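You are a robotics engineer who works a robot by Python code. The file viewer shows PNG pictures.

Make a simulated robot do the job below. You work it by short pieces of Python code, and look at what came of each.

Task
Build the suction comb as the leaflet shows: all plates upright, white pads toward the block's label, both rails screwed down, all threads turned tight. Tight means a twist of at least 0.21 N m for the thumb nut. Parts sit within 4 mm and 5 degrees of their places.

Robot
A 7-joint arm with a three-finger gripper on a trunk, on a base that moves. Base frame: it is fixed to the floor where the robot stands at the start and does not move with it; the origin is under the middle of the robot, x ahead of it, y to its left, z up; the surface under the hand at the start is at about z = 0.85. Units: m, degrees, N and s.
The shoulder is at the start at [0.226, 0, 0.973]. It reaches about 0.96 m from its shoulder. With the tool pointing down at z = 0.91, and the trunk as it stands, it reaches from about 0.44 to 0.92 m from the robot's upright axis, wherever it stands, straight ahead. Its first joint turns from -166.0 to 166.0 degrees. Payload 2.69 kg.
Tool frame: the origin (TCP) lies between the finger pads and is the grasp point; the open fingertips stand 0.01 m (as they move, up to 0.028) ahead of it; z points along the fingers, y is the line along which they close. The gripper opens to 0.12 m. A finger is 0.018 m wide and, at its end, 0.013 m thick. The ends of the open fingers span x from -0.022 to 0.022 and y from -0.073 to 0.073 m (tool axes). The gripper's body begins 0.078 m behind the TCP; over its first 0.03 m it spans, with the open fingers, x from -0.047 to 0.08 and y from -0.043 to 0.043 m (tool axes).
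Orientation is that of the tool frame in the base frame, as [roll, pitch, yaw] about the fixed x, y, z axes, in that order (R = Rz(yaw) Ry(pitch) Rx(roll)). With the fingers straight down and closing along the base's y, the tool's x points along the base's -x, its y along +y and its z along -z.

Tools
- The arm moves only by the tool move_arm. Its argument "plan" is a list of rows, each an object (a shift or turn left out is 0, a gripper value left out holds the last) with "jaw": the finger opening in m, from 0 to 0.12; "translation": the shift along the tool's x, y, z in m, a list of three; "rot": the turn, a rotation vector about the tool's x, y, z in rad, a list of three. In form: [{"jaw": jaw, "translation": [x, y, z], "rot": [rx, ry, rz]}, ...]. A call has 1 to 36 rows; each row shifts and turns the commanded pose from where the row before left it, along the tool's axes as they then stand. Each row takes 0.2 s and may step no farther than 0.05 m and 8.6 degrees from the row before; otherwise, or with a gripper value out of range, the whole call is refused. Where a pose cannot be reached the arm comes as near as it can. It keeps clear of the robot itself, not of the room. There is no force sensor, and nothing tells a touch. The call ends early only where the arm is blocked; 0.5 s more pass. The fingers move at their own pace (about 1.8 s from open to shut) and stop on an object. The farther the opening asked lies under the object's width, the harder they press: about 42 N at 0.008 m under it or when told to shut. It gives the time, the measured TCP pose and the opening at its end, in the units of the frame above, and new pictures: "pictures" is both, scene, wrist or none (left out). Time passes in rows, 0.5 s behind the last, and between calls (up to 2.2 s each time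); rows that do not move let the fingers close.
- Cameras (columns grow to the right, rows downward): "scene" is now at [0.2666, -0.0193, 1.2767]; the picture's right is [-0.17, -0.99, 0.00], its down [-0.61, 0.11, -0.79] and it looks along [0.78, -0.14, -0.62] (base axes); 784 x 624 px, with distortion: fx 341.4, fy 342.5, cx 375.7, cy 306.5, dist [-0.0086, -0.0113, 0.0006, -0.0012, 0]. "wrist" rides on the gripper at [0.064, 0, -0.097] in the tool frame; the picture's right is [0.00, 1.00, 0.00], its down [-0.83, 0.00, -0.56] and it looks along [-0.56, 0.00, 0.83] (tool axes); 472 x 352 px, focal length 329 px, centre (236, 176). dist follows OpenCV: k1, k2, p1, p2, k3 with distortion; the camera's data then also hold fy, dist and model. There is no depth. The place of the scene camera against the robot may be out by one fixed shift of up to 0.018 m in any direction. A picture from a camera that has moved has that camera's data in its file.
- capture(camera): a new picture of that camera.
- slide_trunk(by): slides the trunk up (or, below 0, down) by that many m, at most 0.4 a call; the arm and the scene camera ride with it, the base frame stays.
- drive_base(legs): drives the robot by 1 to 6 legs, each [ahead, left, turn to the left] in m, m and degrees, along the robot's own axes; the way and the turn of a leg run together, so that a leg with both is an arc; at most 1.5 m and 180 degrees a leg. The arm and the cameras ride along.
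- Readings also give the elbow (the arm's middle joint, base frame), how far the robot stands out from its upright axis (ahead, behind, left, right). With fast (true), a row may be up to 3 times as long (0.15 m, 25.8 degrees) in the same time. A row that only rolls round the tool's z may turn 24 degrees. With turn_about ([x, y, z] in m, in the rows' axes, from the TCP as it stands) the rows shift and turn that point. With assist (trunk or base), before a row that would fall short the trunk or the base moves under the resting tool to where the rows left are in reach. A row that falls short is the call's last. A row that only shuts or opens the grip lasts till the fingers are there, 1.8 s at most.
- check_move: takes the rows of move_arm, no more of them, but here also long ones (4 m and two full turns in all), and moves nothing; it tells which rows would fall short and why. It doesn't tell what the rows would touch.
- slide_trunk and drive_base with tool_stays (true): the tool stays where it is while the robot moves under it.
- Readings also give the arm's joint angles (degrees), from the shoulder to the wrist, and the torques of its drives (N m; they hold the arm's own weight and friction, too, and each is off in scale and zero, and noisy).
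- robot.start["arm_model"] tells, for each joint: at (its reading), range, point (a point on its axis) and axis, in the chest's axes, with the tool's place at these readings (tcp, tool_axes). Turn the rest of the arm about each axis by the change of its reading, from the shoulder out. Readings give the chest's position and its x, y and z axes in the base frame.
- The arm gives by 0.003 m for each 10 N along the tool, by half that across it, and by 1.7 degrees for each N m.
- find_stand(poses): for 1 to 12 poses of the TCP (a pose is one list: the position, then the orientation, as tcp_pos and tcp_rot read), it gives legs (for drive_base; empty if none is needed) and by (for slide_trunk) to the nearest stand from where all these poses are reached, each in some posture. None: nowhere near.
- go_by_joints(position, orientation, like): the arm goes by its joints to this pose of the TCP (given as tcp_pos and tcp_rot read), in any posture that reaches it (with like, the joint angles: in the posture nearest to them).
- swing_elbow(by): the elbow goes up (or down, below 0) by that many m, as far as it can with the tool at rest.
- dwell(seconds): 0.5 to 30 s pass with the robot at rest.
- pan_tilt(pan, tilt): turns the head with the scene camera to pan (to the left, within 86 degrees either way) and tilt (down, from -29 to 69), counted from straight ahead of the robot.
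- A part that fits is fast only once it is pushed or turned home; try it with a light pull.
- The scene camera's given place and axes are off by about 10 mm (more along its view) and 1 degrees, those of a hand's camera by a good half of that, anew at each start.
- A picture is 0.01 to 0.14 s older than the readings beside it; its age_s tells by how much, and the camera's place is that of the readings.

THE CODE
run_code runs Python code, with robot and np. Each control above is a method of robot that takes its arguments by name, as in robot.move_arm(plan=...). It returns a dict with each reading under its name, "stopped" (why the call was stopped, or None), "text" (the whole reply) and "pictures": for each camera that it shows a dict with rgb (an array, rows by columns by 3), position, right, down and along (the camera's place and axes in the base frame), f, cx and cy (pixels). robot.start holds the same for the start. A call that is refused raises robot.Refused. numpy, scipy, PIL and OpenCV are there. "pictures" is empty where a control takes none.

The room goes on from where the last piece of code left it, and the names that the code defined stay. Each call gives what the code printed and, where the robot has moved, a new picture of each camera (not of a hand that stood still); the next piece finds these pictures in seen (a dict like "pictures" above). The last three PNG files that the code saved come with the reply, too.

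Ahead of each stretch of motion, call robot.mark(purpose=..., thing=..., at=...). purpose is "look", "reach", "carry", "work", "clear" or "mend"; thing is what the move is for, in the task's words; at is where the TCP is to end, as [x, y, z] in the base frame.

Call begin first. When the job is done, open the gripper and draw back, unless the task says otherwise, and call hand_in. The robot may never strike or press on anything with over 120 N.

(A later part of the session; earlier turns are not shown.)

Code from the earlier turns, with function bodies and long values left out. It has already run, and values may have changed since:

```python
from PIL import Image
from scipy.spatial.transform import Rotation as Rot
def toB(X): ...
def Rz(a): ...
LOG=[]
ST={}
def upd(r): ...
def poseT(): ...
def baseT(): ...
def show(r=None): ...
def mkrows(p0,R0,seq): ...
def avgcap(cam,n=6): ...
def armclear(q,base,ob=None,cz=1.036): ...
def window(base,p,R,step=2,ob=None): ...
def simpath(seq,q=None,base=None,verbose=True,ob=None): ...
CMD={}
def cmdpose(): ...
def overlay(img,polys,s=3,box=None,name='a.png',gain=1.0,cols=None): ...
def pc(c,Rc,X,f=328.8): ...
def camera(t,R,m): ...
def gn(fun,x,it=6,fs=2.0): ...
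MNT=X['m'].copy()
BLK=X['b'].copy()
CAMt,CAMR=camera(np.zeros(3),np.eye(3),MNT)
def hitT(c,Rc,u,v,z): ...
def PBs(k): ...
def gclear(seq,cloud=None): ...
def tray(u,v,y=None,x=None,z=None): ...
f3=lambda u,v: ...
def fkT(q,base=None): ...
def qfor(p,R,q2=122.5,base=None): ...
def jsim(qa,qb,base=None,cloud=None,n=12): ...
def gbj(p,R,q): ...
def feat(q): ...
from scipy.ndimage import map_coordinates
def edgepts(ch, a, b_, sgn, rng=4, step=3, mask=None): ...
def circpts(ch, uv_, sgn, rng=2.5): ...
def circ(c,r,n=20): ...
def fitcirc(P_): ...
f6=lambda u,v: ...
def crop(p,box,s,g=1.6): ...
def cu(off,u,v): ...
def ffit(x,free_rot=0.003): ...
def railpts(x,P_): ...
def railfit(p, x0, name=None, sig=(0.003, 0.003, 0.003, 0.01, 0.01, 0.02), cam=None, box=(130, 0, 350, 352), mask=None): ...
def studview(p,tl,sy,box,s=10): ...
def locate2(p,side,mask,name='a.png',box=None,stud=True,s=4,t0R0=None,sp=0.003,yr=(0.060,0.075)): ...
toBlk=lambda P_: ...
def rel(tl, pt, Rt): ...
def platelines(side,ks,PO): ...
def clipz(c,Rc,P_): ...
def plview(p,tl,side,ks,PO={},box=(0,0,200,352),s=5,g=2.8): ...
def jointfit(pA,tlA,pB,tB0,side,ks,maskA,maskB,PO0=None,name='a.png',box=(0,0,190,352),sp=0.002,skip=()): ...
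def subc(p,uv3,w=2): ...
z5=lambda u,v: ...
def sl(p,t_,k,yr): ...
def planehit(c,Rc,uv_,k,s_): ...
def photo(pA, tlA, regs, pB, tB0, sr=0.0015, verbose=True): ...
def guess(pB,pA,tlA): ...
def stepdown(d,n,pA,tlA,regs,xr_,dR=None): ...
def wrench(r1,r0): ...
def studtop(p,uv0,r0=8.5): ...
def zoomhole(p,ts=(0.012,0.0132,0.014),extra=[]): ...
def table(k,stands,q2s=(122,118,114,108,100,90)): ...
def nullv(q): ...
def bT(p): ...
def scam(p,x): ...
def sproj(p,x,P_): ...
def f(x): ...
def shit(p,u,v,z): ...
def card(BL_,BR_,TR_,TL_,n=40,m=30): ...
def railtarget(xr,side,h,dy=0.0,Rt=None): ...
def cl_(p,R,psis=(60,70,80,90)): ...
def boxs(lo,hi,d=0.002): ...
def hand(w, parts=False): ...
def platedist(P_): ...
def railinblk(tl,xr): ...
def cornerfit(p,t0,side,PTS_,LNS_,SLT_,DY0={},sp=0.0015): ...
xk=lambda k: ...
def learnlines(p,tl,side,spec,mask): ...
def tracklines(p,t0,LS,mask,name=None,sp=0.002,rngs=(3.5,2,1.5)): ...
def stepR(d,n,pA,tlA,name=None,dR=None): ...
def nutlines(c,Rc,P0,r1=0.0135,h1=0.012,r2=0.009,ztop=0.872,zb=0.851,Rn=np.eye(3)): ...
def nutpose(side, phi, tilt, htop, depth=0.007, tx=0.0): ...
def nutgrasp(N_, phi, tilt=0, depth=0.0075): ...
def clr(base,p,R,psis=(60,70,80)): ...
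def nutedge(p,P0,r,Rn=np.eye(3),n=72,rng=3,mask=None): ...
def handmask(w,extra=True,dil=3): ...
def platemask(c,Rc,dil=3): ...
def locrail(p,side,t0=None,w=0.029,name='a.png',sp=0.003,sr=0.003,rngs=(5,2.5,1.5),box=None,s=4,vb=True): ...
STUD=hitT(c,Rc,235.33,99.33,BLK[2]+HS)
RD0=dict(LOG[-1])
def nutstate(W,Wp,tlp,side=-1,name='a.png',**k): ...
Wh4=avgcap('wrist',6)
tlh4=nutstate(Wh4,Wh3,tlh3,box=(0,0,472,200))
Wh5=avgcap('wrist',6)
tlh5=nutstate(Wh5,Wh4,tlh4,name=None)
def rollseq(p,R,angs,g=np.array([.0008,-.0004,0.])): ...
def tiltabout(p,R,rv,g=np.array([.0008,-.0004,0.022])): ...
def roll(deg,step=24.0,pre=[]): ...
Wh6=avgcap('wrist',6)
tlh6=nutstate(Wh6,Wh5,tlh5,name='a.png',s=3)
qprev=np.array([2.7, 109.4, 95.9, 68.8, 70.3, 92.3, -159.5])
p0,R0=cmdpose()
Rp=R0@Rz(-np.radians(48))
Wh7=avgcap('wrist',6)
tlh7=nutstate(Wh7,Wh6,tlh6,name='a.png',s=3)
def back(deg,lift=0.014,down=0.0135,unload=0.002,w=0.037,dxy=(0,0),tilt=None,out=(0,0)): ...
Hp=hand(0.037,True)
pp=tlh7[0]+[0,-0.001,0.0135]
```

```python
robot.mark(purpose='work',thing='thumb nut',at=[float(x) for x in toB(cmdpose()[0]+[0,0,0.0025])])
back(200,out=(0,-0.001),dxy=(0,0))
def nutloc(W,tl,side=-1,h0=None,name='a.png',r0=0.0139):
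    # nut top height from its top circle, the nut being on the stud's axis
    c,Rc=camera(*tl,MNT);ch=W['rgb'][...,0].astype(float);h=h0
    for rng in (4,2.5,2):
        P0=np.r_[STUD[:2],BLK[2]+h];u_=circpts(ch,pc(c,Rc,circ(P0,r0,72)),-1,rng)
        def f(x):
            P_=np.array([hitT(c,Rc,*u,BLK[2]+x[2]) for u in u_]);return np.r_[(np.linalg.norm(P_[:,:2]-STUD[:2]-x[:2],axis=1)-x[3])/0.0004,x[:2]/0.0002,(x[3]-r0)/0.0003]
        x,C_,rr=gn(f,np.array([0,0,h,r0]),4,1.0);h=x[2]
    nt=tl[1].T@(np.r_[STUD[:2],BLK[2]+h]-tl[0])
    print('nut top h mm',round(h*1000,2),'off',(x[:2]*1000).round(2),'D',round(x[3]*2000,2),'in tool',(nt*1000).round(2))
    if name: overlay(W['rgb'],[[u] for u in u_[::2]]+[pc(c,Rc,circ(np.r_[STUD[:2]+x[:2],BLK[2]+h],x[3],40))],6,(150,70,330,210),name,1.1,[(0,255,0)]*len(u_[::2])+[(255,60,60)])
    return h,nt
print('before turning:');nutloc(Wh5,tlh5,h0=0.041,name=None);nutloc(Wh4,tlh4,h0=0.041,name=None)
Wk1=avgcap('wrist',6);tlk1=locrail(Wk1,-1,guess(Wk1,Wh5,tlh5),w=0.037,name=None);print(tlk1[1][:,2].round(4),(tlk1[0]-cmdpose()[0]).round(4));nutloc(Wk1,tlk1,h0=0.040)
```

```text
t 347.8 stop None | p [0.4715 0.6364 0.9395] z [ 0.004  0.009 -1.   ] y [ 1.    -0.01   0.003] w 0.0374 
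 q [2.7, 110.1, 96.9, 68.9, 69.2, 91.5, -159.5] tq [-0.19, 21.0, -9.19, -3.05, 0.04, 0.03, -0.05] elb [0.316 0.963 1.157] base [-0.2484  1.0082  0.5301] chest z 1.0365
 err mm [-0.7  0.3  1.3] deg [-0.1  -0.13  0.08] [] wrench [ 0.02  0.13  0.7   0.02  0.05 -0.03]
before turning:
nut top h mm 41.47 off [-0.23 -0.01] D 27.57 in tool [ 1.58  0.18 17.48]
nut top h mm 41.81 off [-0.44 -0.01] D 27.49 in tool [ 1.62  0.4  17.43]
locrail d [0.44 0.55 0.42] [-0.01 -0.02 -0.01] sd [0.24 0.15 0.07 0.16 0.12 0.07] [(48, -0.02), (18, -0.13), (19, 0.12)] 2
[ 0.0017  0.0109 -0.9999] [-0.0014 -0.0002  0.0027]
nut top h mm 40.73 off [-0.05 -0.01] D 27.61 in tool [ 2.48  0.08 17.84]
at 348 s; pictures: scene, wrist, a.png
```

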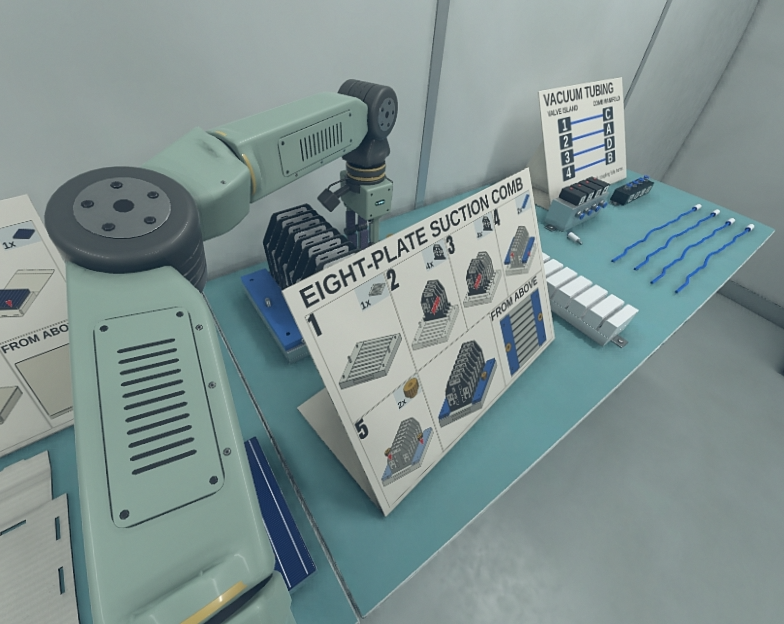

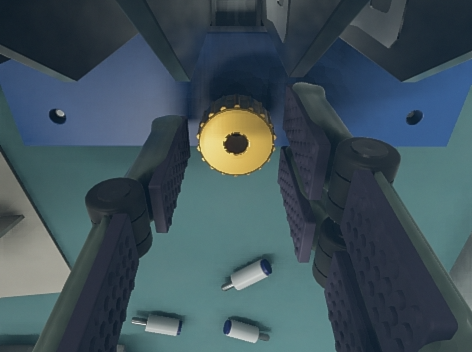

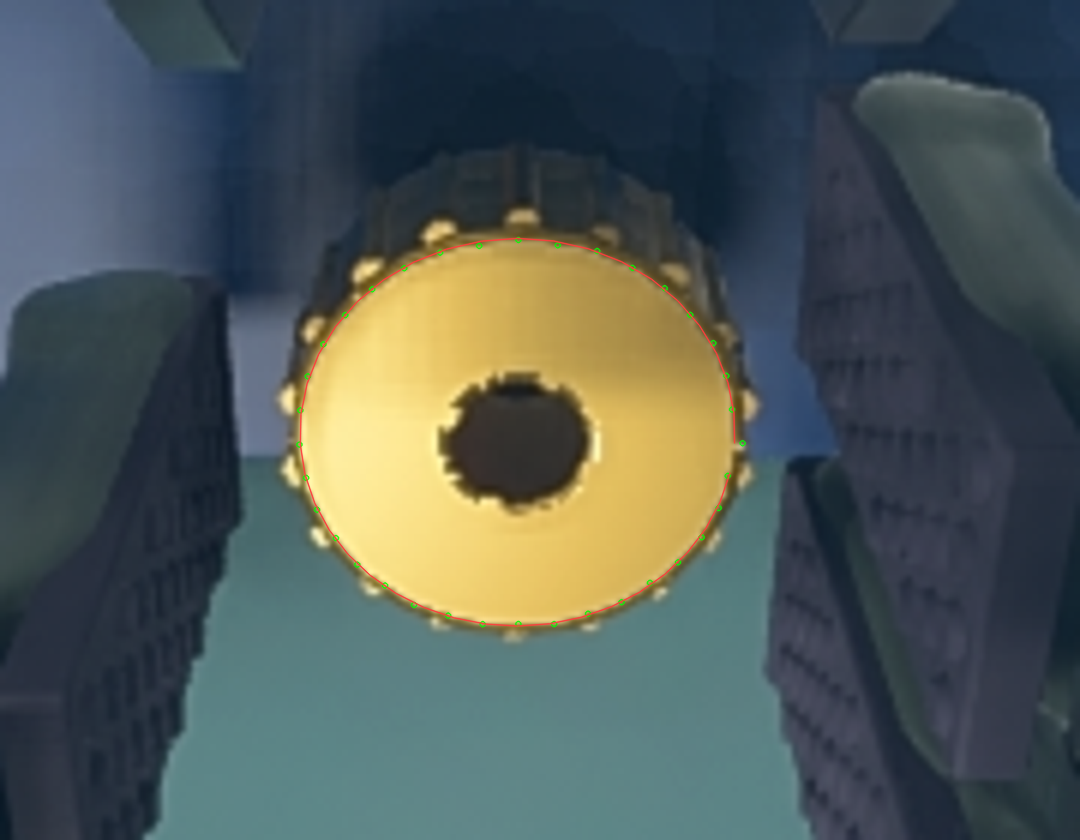

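```python
def stroke(deg,d=(0,0,0),w=0.020,step=24.0):
    p0,R0=cmdpose();p1=p0+np.array(d,float);pre=[]
    if np.linalg.norm(d)>0: pre=mkrows(p0,R0,[(p1,R0,w)]);pre[0].pop('rot')
    CMD['p']=p1;return roll(deg,step,pre+[{'jaw':w}])
robot.mark(purpose='work',thing='thumb nut',at=[float(x) for x in toB(cmdpose()[0])])
stroke(200,(0.0004,0.0012,-0.0005))
Wk2=avgcap('wrist',4);tlk2=locrail(Wk2,-1,guess(Wk2,Wh7,tlh7),name=None);print(tlk2[1][:,2].round(4),(tlk2[0]-cmdpose()[0]).round(4),toBlk(tlk2[0]),toBlk(tlh7[0]))
```

```text
t 350.3 stop None | p [0.4728 0.6381 0.9398] z [ 0.006  0.011 -1.   ] y [-0.937  0.35  -0.002] w 0.0288 
 q [2.4, 102.4, 85.7, 69.1, 80.5, 98.9, 38.5] tq [1.78, 21.28, -10.58, -1.04, -0.73, -0.18, 0.05] elb [0.328 0.961 1.115] base [-0.2483  1.0082  0.5301] chest z 1.0365
 err mm [0.2 0.8 2.1] deg [ 0.02 -0.26  0.16] [] wrench [ 0.21  3.7  -0.57 -0.33 -0.61  0.06]
locrail d [ 0.39  0.21 -0.4 ] [ 0.05 -0.01 -0.41] sd [0.21 0.15 0.12 0.15 0.12 0.07] [(140, -0.23), (28, 0.23), (27, 0.11)] 2
[ 0.0043  0.0143 -0.9999] [-0.0008  0.0016  0.0019] [[ 0.0005 -0.0993  0.0572]] [[ 0.0001 -0.0991  0.0579]]
at 350 s; pictures: scene, wrist
```

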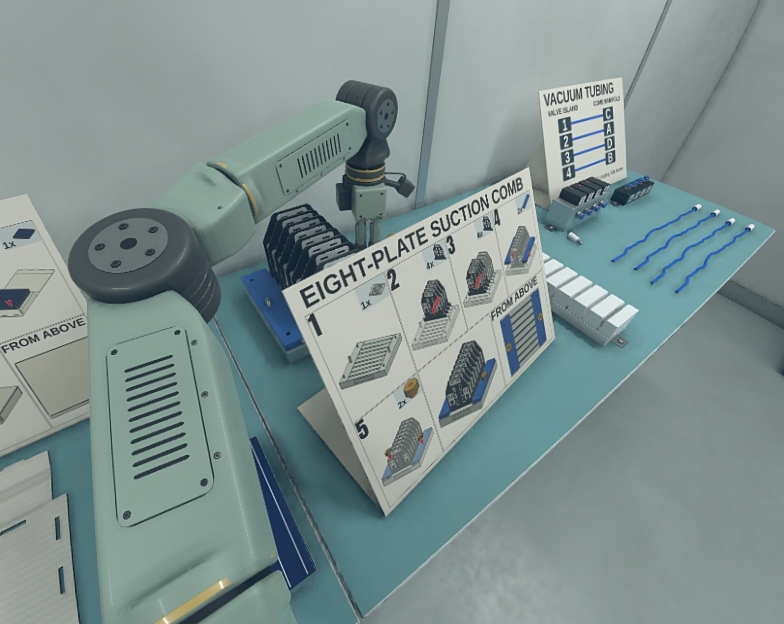

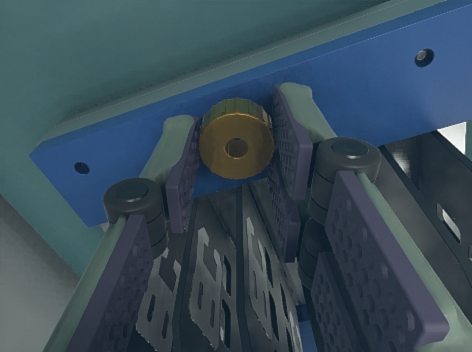

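```python
robot.mark(purpose='work',thing='thumb nut',at=[float(x) for x in toB(cmdpose()[0])])
back(200,unload=0.0,lift=0.014,down=0.0145,out=(0,-0.0015),dxy=(0,0))
Wk3=avgcap('wrist',5);tlk3=locrail(Wk3,-1,guess(Wk3,Wk1,tlk1),w=0.037,name=None);print(tlk3[1][:,2].round(4),(tlk3[0]-cmdpose()[0]).round(4));nutloc(Wk3,tlk3,h0=0.040,name=None)
```

```text
t 353.7 stop None | p [0.4706 0.6382 0.9373] z [ 0.005  0.012 -1.   ] y [ 1.    -0.015  0.005] w 0.0372 
 q [2.6, 110.0, 97.2, 69.1, 69.2, 91.3, -159.3] tq [-0.31, 21.03, -9.07, -2.89, 0.01, 0.06, 0.03] elb [0.318 0.962 1.155] base [-0.2484  1.0082  0.5301] chest z 1.0377
 err mm [-2.   0.9  0.1] deg [ 0.1  -0.23 -0.23] [] wrench [ 0.6  -0.73  0.95  0.2   0.16  0.05]
locrail d [-0.55 -0.71  0.16] [-0.02  0.03  0.08] sd [0.24 0.15 0.06 0.16 0.12 0.07] [(46, -0.03), (18, -0.11), (18, 0.13)] 2
[ 0.0026  0.013  -0.9999] [-0.0019 -0.0007  0.002 ]
nut top h mm 40.05 off [-0.21 -0.01] D 27.57 in tool [ 1.68  0.18 16.76]
at 354 s; pictures: scene, wrist
```

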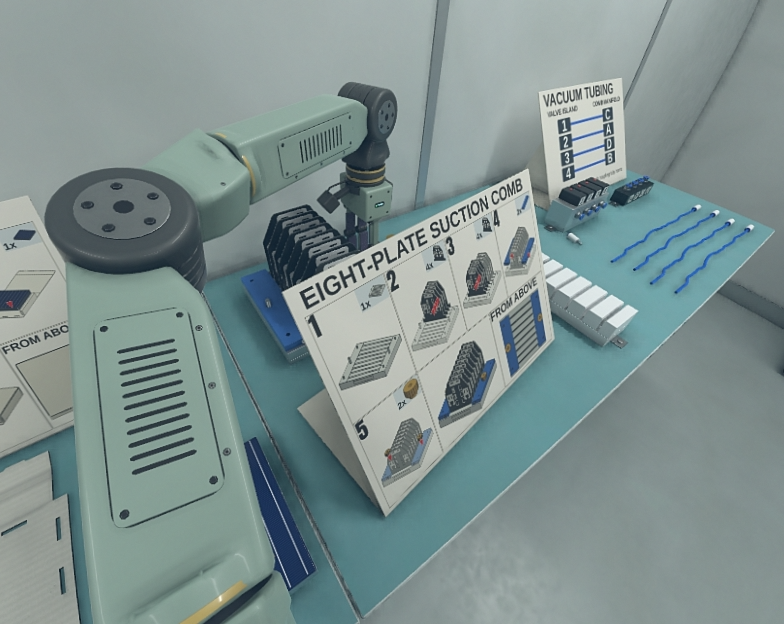

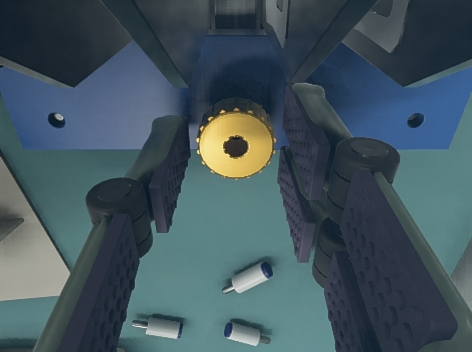

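```python
CY={'W':Wk3,'tl':tlk3,'h':0.04005,'nt':np.array([1.68,0.18,16.76])/1000,'n':2}
def cyc(side=-1,deg=200,out=(0,-0.0015)):
    # close, one stroke, regrip; the descent goes to the nut's next height
    robot.mark(purpose='work',thing='thumb nut',at=[float(x) for x in toB(cmdpose()[0])])
    stroke(deg,(0,0,0));CY['n']+=1
    tq=LOG[-1]['joint torques'][6];p,R=poseT();lag=np.degrees(Rot.from_matrix(R@CMD['R'].T).as_rotvec())[2]
    print('STROKE',CY['n'],'tq7',tq,'lag',round(lag,2))
    if abs(tq)>0.17 or lag>0.8: return False
    e=CY['tl'][1]@(CY['nt']-[0.0012,-0.0001,0.0178]);e[2]-=0.00125*deg/360;e[:2]=np.clip(0.6*e[:2],-0.001,0.001);e[2]=np.clip(e[2],-0.0015,0.0005)
    back(deg,unload=0.0,lift=0.013,down=0.013-e[2],out=out,dxy=e[:2])
    W=avgcap('wrist',5);tl=locrail(W,side,guess(W,CY['W'],CY['tl']),w=0.037,name=None,vb=False);h,nt=nutloc(W,tl,h0=CY['h']-0.0007,name=None);CY.update(W=W,tl=tl,h=h,nt=nt)
    return True
for i in range(2):
    if not cyc(): break
```

```text
t 356.8 stop None | p [0.4711 0.6383 0.9372] z [ 0.005  0.019 -1.   ] y [-0.936  0.353  0.002] w 0.0288 
 q [2.7, 102.3, 86.1, 68.7, 80.4, 99.0, 38.7] tq [0.8, 24.44, -11.09, -3.06, 0.79, -1.32, 0.03] elb [0.327 0.961 1.116] base [-0.2483  1.0082  0.6301] chest z 1.0377
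 err mm [-1.5  1.   0. ] deg [ 0.47 -0.22 -0.04] [] wrench [-7.36  7.49 -3.86 -0.64 -0.54  0.04]
STROKE 3 tq7 0.03 lag -0.04
t 360.3 stop None | p [0.4729 0.6389 0.9389] z [ 0.     0.012 -1.   ] y [ 1.    -0.012 -0.   ] w 0.0374 
 q [2.7, 110.1, 97.5, 68.8, 68.9, 91.3, -159.0] tq [0.4, 21.14, -8.82, -3.5, 0.06, 0.06, 0.03] elb [0.317 0.963 1.157] base [-0.2484  1.0082  0.5301] chest z 1.0389
 err mm [0.1 1.3 1.4] deg [ 0.1   0.07 -0.02] [] wrench [-3.14  3.51  0.23 -0.83 -0.67  0.04]
nut top h mm 39.36 off [-0.06 -0.  ] D 27.63 in tool [ 0.39 -0.65 18.3 ]
t 363.9 stop None | p [0.4715 0.6397 0.9383] z [ 0.005  0.013 -1.   ] y [-0.935  0.355 -0.   ] w 0.0287 
 q [2.4, 102.4, 86.1, 69.3, 80.4, 98.5, 38.7] tq [-0.09, 24.53, -11.26, -2.24, 0.03, 0.11, -0.03] elb [0.33  0.964 1.118] base [-0.2484  1.0082  0.5301] chest z 1.0388
 err mm [-1.3  2.1  0.8] deg [ 0.15 -0.21 -0.14] [] wrench [-1.89  1.7  -5.34 -0.39 -0.45 -0.02]
STROKE 4 tq7 -0.03 lag -0.14
t 367.9 stop None | p [0.4727 0.6379 0.9402] z [ 0.002  0.016 -1.   ] y [ 1.    -0.012  0.002] w 0.0374 
 q [2.9, 110.2, 97.7, 68.6, 68.8, 91.3, -158.9] tq [-0.05, 20.89, -8.85, -2.82, 0.02, 0.06, -0.05] elb [0.317 0.958 1.16 ] base [-0.2484  1.0082  0.5301] chest z 1.0389
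 err mm [0.2 0.8 3.9] deg [ 0.3  -0.03 -0.02] [] wrench [ 0.76 -0.16  1.42  0.06  0.2  -0.03]
nut top h mm 38.71 off [-0.11 -0.01] D 27.62 in tool [ 1.19 -0.92 18.87]
at 368 s; pictures: scene, wrist
```

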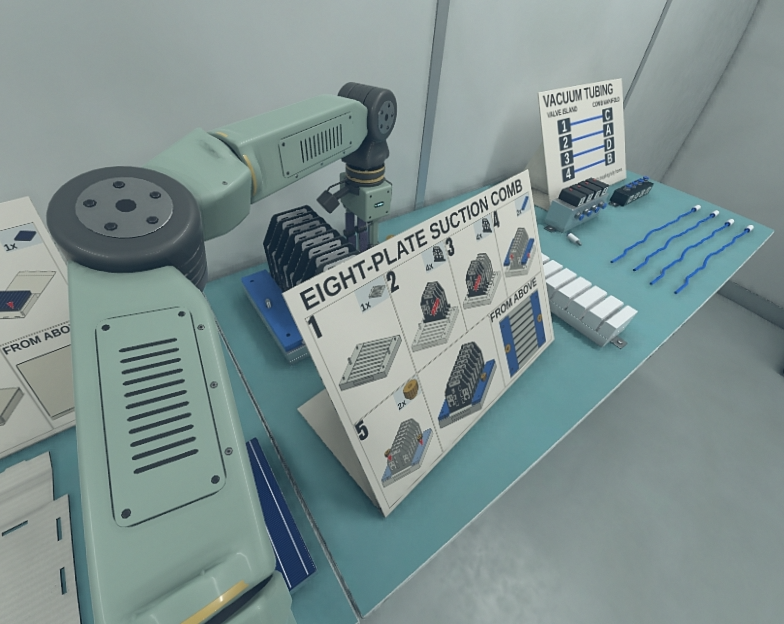

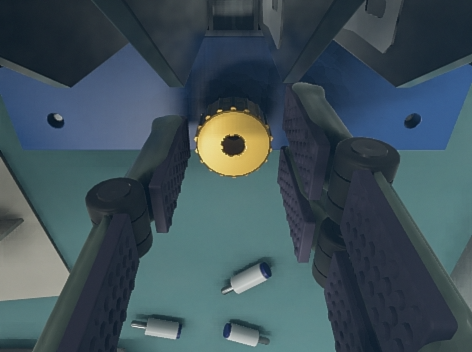

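```python
for i in range(3):
    if not cyc(): break
```

```text
t 371.0 stop None | p [0.4716 0.6379 0.9386] z [ 0.009  0.015 -1.   ] y [-0.934  0.356 -0.003] w 0.0286 
 q [2.5, 102.4, 86.2, 69.2, 80.4, 98.6, 38.7] tq [1.52, 21.88, -9.79, -1.19, -0.49, -0.21, 0.03] elb [0.328 0.966 1.118] base [-0.2482  1.0082  0.5301] chest z 1.0389
 err mm [-0.9  0.8  2.3] deg [ 0.27 -0.46 -0.25] [] wrench [-0.31  3.68 -0.02 -0.42 -0.46  0.04]
STROKE 5 tq7 0.03 lag -0.25
t 374.6 stop None | p [0.4709 0.6387 0.9369] z [ 0.004  0.012 -1.   ] y [ 1.    -0.01   0.003] w 0.0371 
 q [2.6, 110.5, 98.0, 69.3, 68.6, 90.7, -159.4] tq [-0.5, 21.89, -9.31, -3.08, -0.06, 0.09, 0.01] elb [0.315 0.963 1.159] base [-0.2484  1.0082  0.5301] chest z 1.0383
 err mm [-1.1  1.6  2.1] deg [ 0.1  -0.13  0.08] [] wrench [ 1.39 -1.72 -0.31  0.41  0.28  0.04]
nut top h mm 37.92 off [-0.15 -0.01] D 27.62 in tool [ 0.66  0.26 17.73]
t 377.7 stop None | p [0.4713 0.6385 0.9364] z [ 0.011  0.009 -1.   ] y [-0.935  0.355 -0.007] w 0.0285 
 q [2.1, 102.4, 86.2, 69.8, 80.4, 98.1, 38.5] tq [1.54, 21.99, -10.79, -0.93, -0.79, 0.49, -0.01] elb [0.33  0.962 1.115] base [-0.2484  1.0082  0.5301] chest z 1.0382
 err mm [-0.7  1.4  1.6] deg [-0.08 -0.54 -0.15] [] wrench [ 1.48  2.39 -2.33 -0.64 -0.59 -0.  ]
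STROKE 6 tq7 -0.01 lag -0.15
t 381.2 stop None | p [0.4719 0.6379 0.9367] z [ 0.004  0.014 -1.   ] y [ 1.    -0.007  0.003] w 0.0369 
 q [2.9, 111.3, 98.9, 69.0, 67.6, 90.2, -159.1] tq [-0.38, 20.96, -9.04, -3.35, 0.0, 0.04, -0.05] elb [0.316 0.963 1.159] base [-0.2484  1.0082  0.5301] chest z 1.0339
 err mm [-0.2  1.1  2.5] deg [ 0.2  -0.13  0.28] [] wrench [ 0.15 -0.35  0.64  0.14  0.05 -0.03]
nut top h mm 37.3 off [-0.12 -0.01] D 27.63 in tool [ 1.59 -0.68 18.02]
t 384.2 stop None | p [0.4735 0.639  0.9357] z [ 0.004  0.015 -1.   ] y [-0.936  0.353  0.002] w 0.029 
 q [2.5, 102.8, 86.6, 68.9, 79.7, 98.5, 38.9] tq [1.3, 22.65, -11.11, -2.09, -0.02, -0.81, 0.03] elb [0.327 0.962 1.118] base [-0.2483  1.0081  0.5301] chest z 1.0339
 err mm [1.3 2.2 1.5] deg [ 0.28 -0.15 -0.04] [] wrench [-3.04  5.23 -2.2  -0.31 -0.49  0.04]
STROKE 7 tq7 0.03 lag -0.04
t 387.6 stop None | p [0.4709 0.6396 0.9355] z [ 0.002  0.014 -1.   ] y [ 1.    -0.012  0.002] w 0.0374 
 q [2.8, 110.6, 98.7, 69.2, 68.2, 90.3, -159.1] tq [0.3, 20.79, -9.11, -3.48, -0.03, 0.2, 0.03] elb [0.316 0.959 1.162] base [-0.2484  1.0082  0.5301] chest z 1.0391
 err mm [-0.9  2.5  2.2] deg [ 0.2  -0.03 -0.02] [] wrench [-2.3   2.76  0.08 -0.72 -0.62  0.04]
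nut top h mm 36.49 off [-0.17 -0.  ] D 27.66 in tool [ 0.44  0.06 17.04]
at 388 s; pictures: scene, wrist
```

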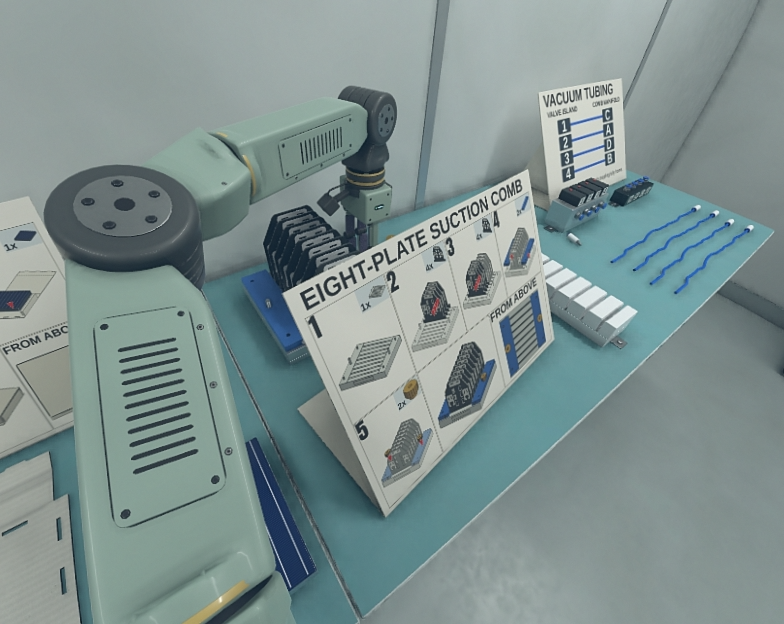

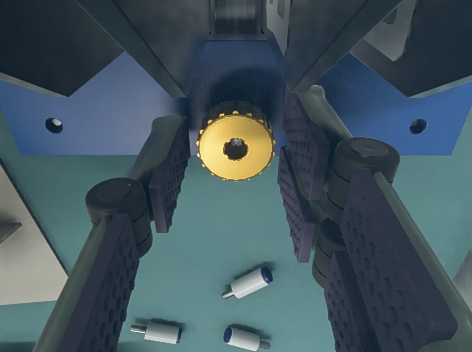

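```python
def tq7(n=6):
    v=[]
    for _ in range(n):
        r=robot.capture(camera='wrist')
        if 'joint torques' in r: v.append(r['joint torques'][6])
    return v
def feel(deg=200,ch=50,first=True,thr=0.13):
    done=0
    while done<deg-1e-6:
        a=min(ch,deg-done)
        if first and done==0: stroke(a,(0,0,0))
        else: roll(a)
        done+=a;tq=LOG[-1]['joint torques'][6];p,R=poseT();lag=np.degrees(Rot.from_matrix(R@CMD['R'].T).as_rotvec())[2]
        print('   TURNED',done,'tq7',tq,'lag',round(lag,2))
        if abs(tq)>thr or lag>0.8: return done,True
    return done,False
robot.mark(purpose='work',thing='thumb nut',at=[float(x) for x in toB(cmdpose()[0])])
res=feel(200,67);print(res,tq7(2))
```

```text
t 389.5 stop None | p [0.4708 0.6396 0.9353] z [ 0.011  0.014 -1.   ] y [ 0.387 -0.922 -0.009] w 0.0288 
 q [2.2, 107.3, 93.6, 69.8, 73.3, 93.2, -94.0] tq [1.61, 21.71, -9.96, -1.69, -0.56, -0.18, 0.21] elb [0.323 0.967 1.144] base [-0.2482  1.0082  0.6301] chest z 1.0391
 err mm [-1.   2.6  2. ] deg [ 0.21 -0.57  0.37] [] wrench [ 2.17  1.55 -0.95  0.01  0.12  0.23]
   TURNED 67 tq7 0.21 lag 0.37
(67, True) []
at 389 s; pictures: scene, wrist
```

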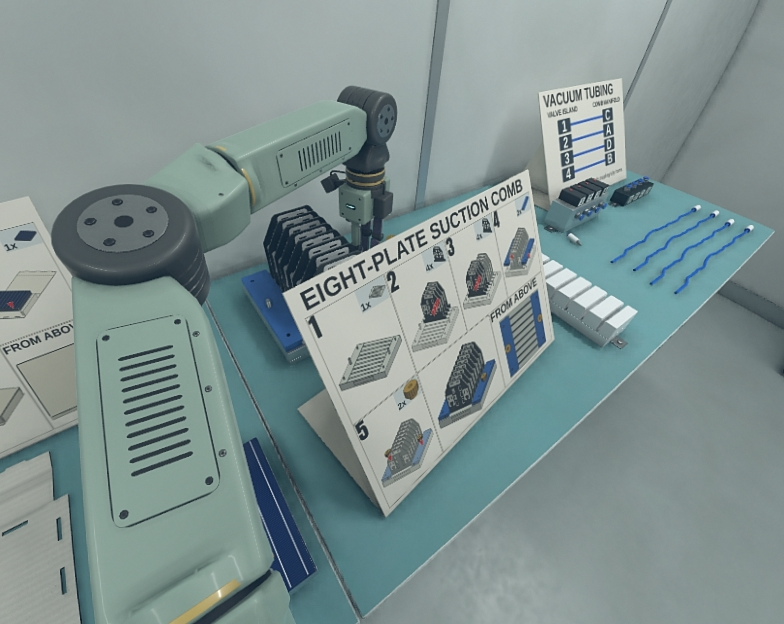

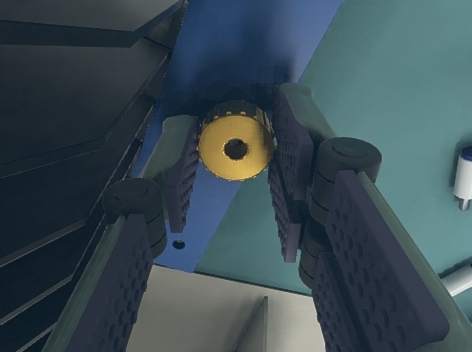

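```python
Wt0=avgcap('wrist',5)
robot.mark(purpose='work',thing='thumb nut',at=[float(x) for x in toB(cmdpose()[0])])
roll(10)
Wt1=avgcap('wrist',5)
im=Image.new('RGB',(1600,800))
for i,W in enumerate((Wt0,Wt1)): im.paste(crop(W,(186,92,286,192),8,1.5),(800*i,0))
im.save('a.png')
```

```text
t 390.0 stop None | p [0.4712 0.6395 0.9353] z [ 0.001  0.011 -1.   ] y [ 0.222 -0.975 -0.01 ] w 0.0288 
 q [2.4, 106.7, 93.0, 69.2, 73.7, 93.9, -83.8] tq [1.83, 22.86, -10.69, -1.58, -0.61, -0.52, 0.25] elb [0.323 0.964 1.143] base [-0.2484  1.0082  0.5301] chest z 1.039
 err mm [-0.6  2.4  2. ] deg [0.03 0.01 0.47] [] wrench [ 2.89  1.36 -2.42  0.39  0.36  0.27]
at 390 s; pictures: scene, wrist, a.png
```

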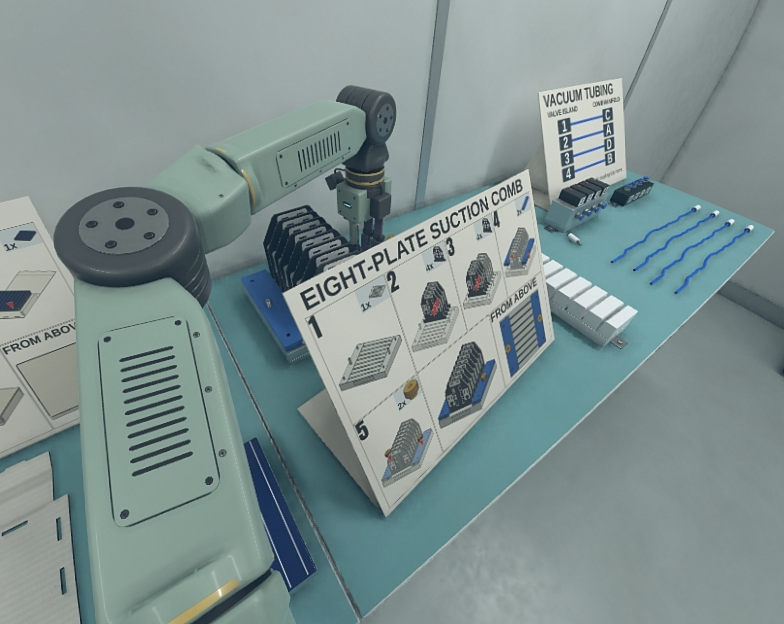

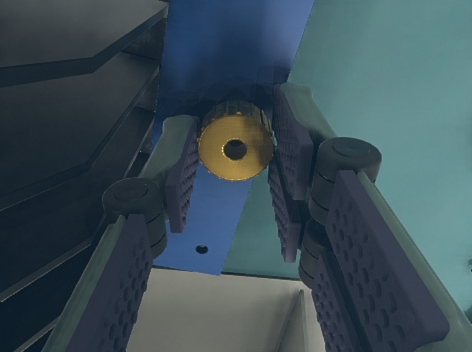

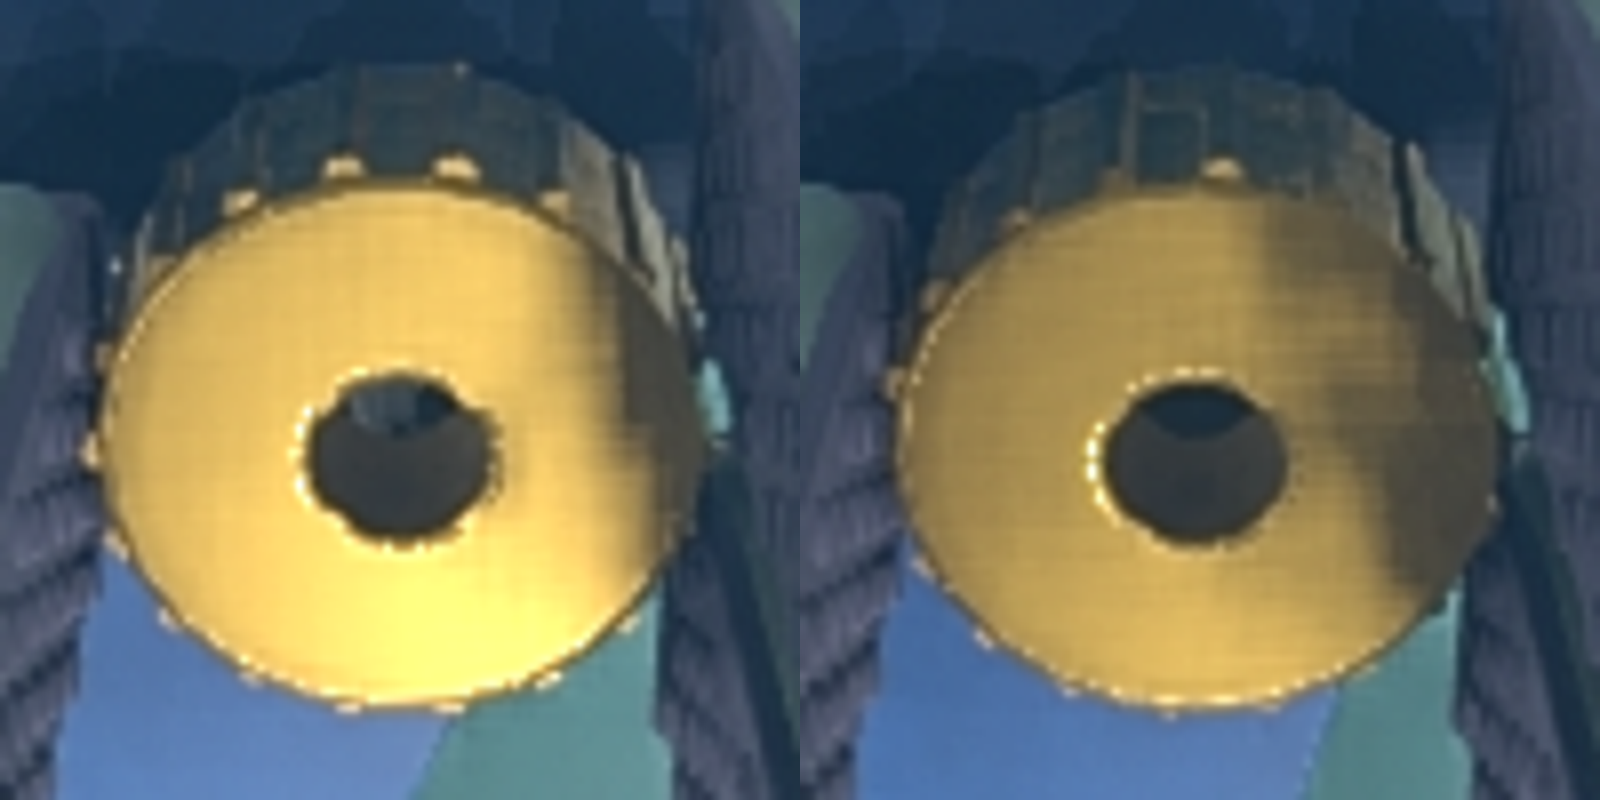

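```python
def ribphase(W,nt=(0.0009,-0.0003,0.0172)):
    u_=nutedge(W,np.array(nt),0.0139,rng=3);P_=np.array([tray(*u,z=nt[2]) for u in u_]);cc,r_=fitcirc(P_)
    for _ in range(3):
        d=np.abs(np.linalg.norm(P_[:,:2]-cc,axis=1)-r_);cc,r_=fitcirc(P_[d<max(0.0003,np.percentile(d,70))])
    ch=W['rgb'][...,0].astype(float);out=[]
    for a0,zs,rs in ((0,[0.001],[0.0145,0.0148]),(0,np.arange(0.003,0.013,0.001),[0.0147]),(180,[0.001],[0.0147,0.015])):
        a=np.radians(np.arange(-40,40,1.0)+a0);v=0
        for z in zs:
            for rr in rs:
                u=pc(CAMt,CAMR,np.c_[cc[0]+rr*np.cos(a),cc[1]+rr*np.sin(a),np.full(len(a),nt[2]+z)]);v=v+map_coordinates(ch,[u[:,1],u[:,0]],order=1)
        v=v-np.polyval(np.polyfit(a,v,2),a);out.append(round(float(np.degrees(np.angle((v*np.exp(18j*a)).sum()))/18),1))
    return out
print('free',ribphase(CY['W']),'67:',ribphase(Wt0),'77:',ribphase(Wt1))
robot.mark(purpose='work',thing='thumb nut',at=[float(x) for x in toB(cmdpose()[0])])
roll(12,4)
Wt2=avgcap('wrist',5);print('89:',ribphase(Wt2))
im=Image.new('RGB',(1600,800))
for i,W in enumerate((Wt1,Wt2)): im.paste(crop(W,(186,92,286,192),8,1.8),(800*i,0))
im.save('a.png')
```

```text
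free [-0.8, -7.7, -1.6] 67: [-9.5, -5.2, -10.0] 77: [4.3, -8.1, 8.4]
t 391.0 stop None | p [0.4705 0.6398 0.9354] z [-0.     0.014 -1.   ] y [ 0.016 -1.    -0.014] w 0.0293 
 q [2.2, 106.2, 92.2, 69.4, 74.4, 94.4, -72.2] tq [2.26, 21.73, -10.17, -1.13, -0.69, -0.5, 0.26] elb [0.324 0.964 1.137] base [-0.2484  1.0082  0.5301] chest z 1.0391
 err mm [-1.4  2.8  2.1] deg [0.2  0.08 0.57] [] wrench [ 2.96  2.2  -0.6   0.2   0.29  0.28]
89: [-4.5, -1.3, -7.4]
at 391 s; pictures: scene, wrist, a.png
```

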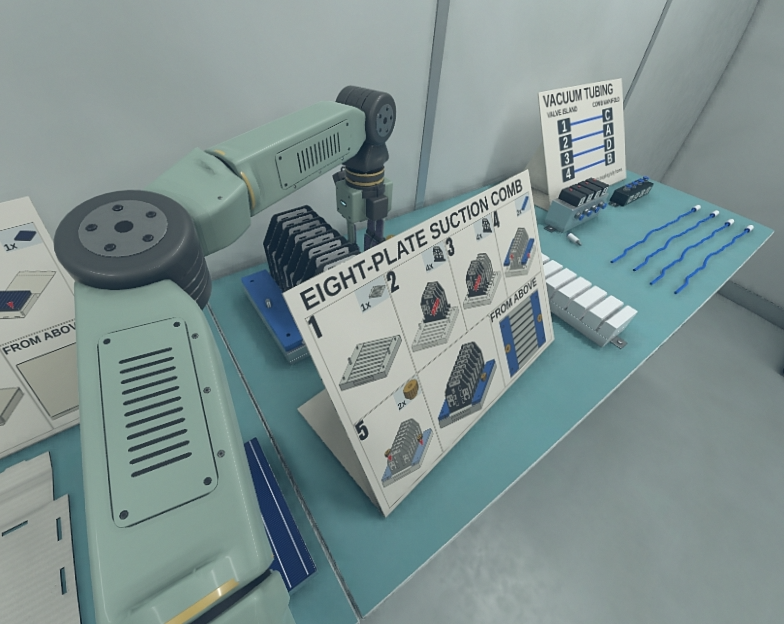

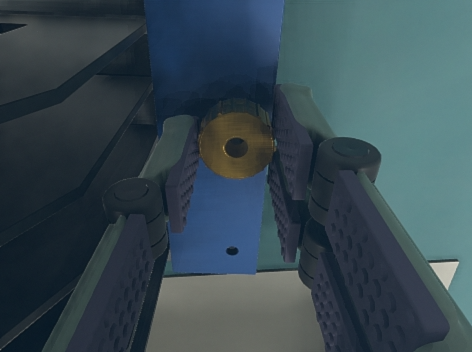

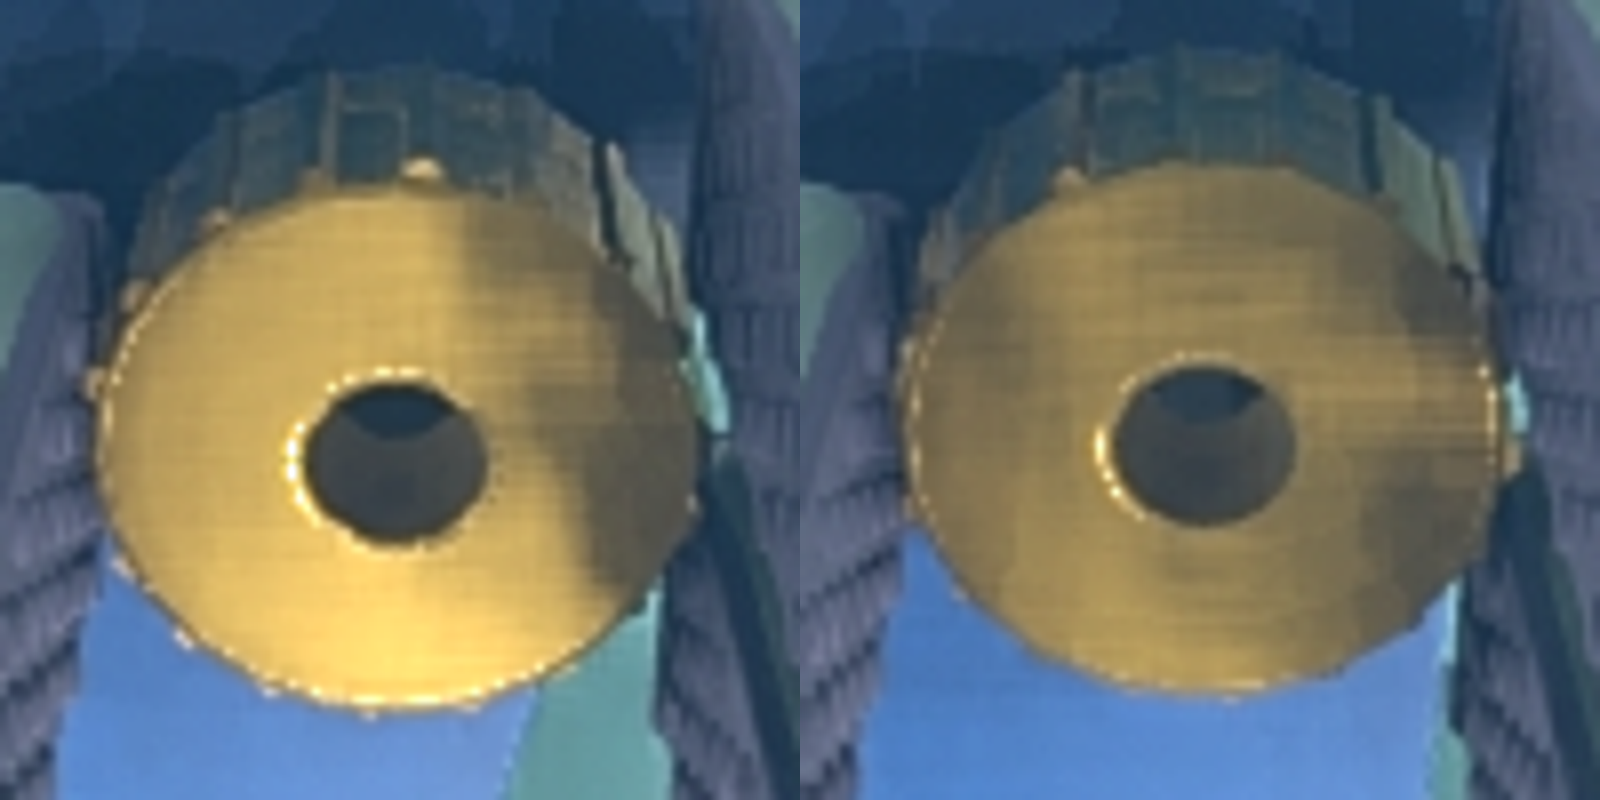

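```python
im=Image.new('RGB',(1920,1280))
for i,W in enumerate((Wh7,Wt0,Wt1,Wt2)):
    g=110/np.median(W['rgb'][250:330,330:400].mean(2))*0.7
    im.paste(crop(W,(120,70,360,230),4,g),(960*(i%2),640*(i//2)))
im.save('a.png')
T7=np.array([[l['joint angles'][6],l['joint torques'][6],l['time']] for l in LOG if 'joint torques' in l]);print(len(T7),T7[:,1][:-30].mean().round(3),T7[:,1][:-30].std().round(3));print(T7[-26:])
print(robot.start['text'][:3000])
```

```text
138 -0.015 0.047
[[-136.2     0.02  326.8 ]
 [-136.      0.    334.9 ]
 [-136.      0.04  336.  ]
 [-158.5     0.03  338.8 ]
 [-159.     -0.02  339.9 ]
 [-159.4    -0.06  340.7 ]
 [-159.5     0.04  341.3 ]
 [-159.5     0.02  341.7 ]
 [-112.4     0.04  342.8 ]
 [  38.3     0.05  344.5 ]
 [-159.5    -0.05  347.8 ]
 [  38.5     0.05  350.3 ]
 [-159.3     0.03  353.7 ]
 [  38.7     0.03  356.8 ]
 [-159.      0.03  360.3 ]
 [  38.7    -0.03  363.9 ]
 [-158.9    -0.05  367.9 ]
 [  38.7     0.03  371.  ]
 [-159.4     0.01  374.6 ]
 [  38.5    -0.01  377.7 ]
 [-159.1    -0.05  381.2 ]
 [  38.9     0.03  384.2 ]
 [-159.1     0.03  387.6 ]
 [ -94.      0.21  389.5 ]
 [ -83.8     0.25  390.  ]
 [ -72.2     0.26  391.  ]]
time: 0.0
tcp_pos: [0.5335, -0.137, 1.0424]
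tcp_rot: [-180.0, 0.1, -180.0]
width: 0.1199
joint angles: [-39.4, 110.8, 52.5, 113.5, 53.3, 112.3, 91.3]
joint torques: [0.14, 12.18, -7.73, -4.42, -0.07, 0.19, -0.01]
elbow: [0.4983, 0.1871, 1.1192]
trunk travel left (down, up): [-0.55, 0.063]
robot x, y, heading: [0.0023, 0.0004, 0.1]
stands out: [0.591, 0.306, 0.306, 0.306]
chest position: [0.1265, 0.0003, 0.9729]
chest axes: [[1.0, 0.0, 0.0], [0.0, 1.0, 0.0], [0.0, 0.0, 1.0]]
head pan, tilt: [-9.9, 38.1]
at 391 s; pictures: a.png
```

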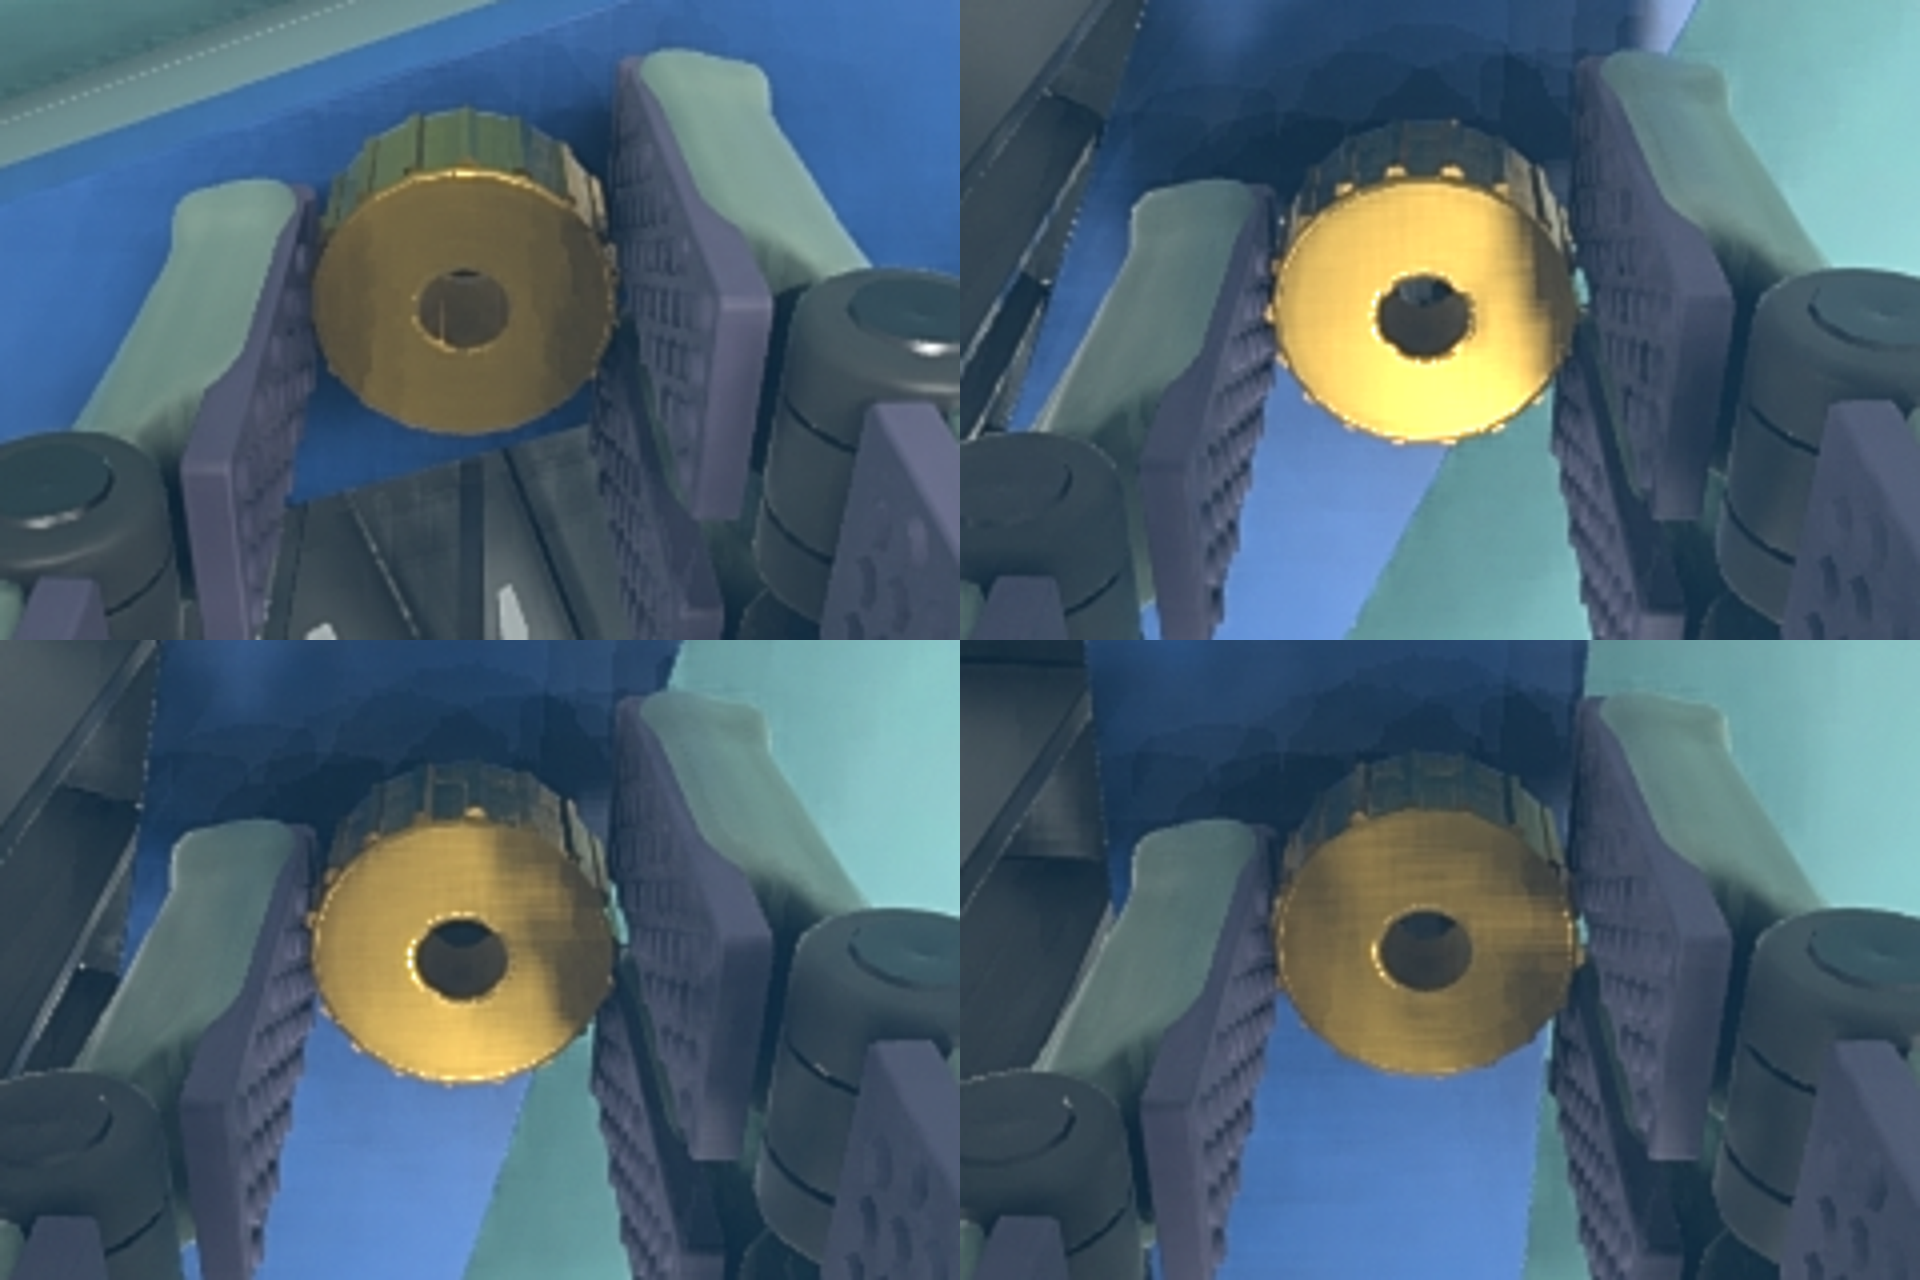

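```python
robot.mark(purpose='work',thing='thumb nut',at=[float(x) for x in toB(cmdpose()[0])])
roll(12,4,pre=[{'jaw':0.0}])
Wt3=avgcap('wrist',5);print('101:',ribphase(Wt3))
im=Image.new('RGB',(1600,800))
for i,W in enumerate((Wt2,Wt3)): im.paste(crop(W,(186,92,286,192),8,1.8),(800*i,0))
im.save('a.png')
```

```text
t 392.2 stop None | p [0.4711 0.6397 0.9354] z [ 0.002  0.012 -1.   ] y [-0.194 -0.981 -0.012] w 0.0285 
 q [2.2, 105.7, 91.5, 69.3, 75.1, 94.8, -60.1] tq [2.02, 21.66, -10.0, -1.2, -0.61, -0.46, 0.22] elb [0.325 0.965 1.134] base [-0.2484  1.0082  0.5301] chest z 1.0391
 err mm [-0.7  2.6  2.1] deg [ 0.09 -0.06  0.47] [] wrench [ 2.4   2.22 -0.45  0.13  0.22  0.24]
101: [5.2, -9.2, 1.7]
at 392 s; pictures: scene, wrist, a.png
```

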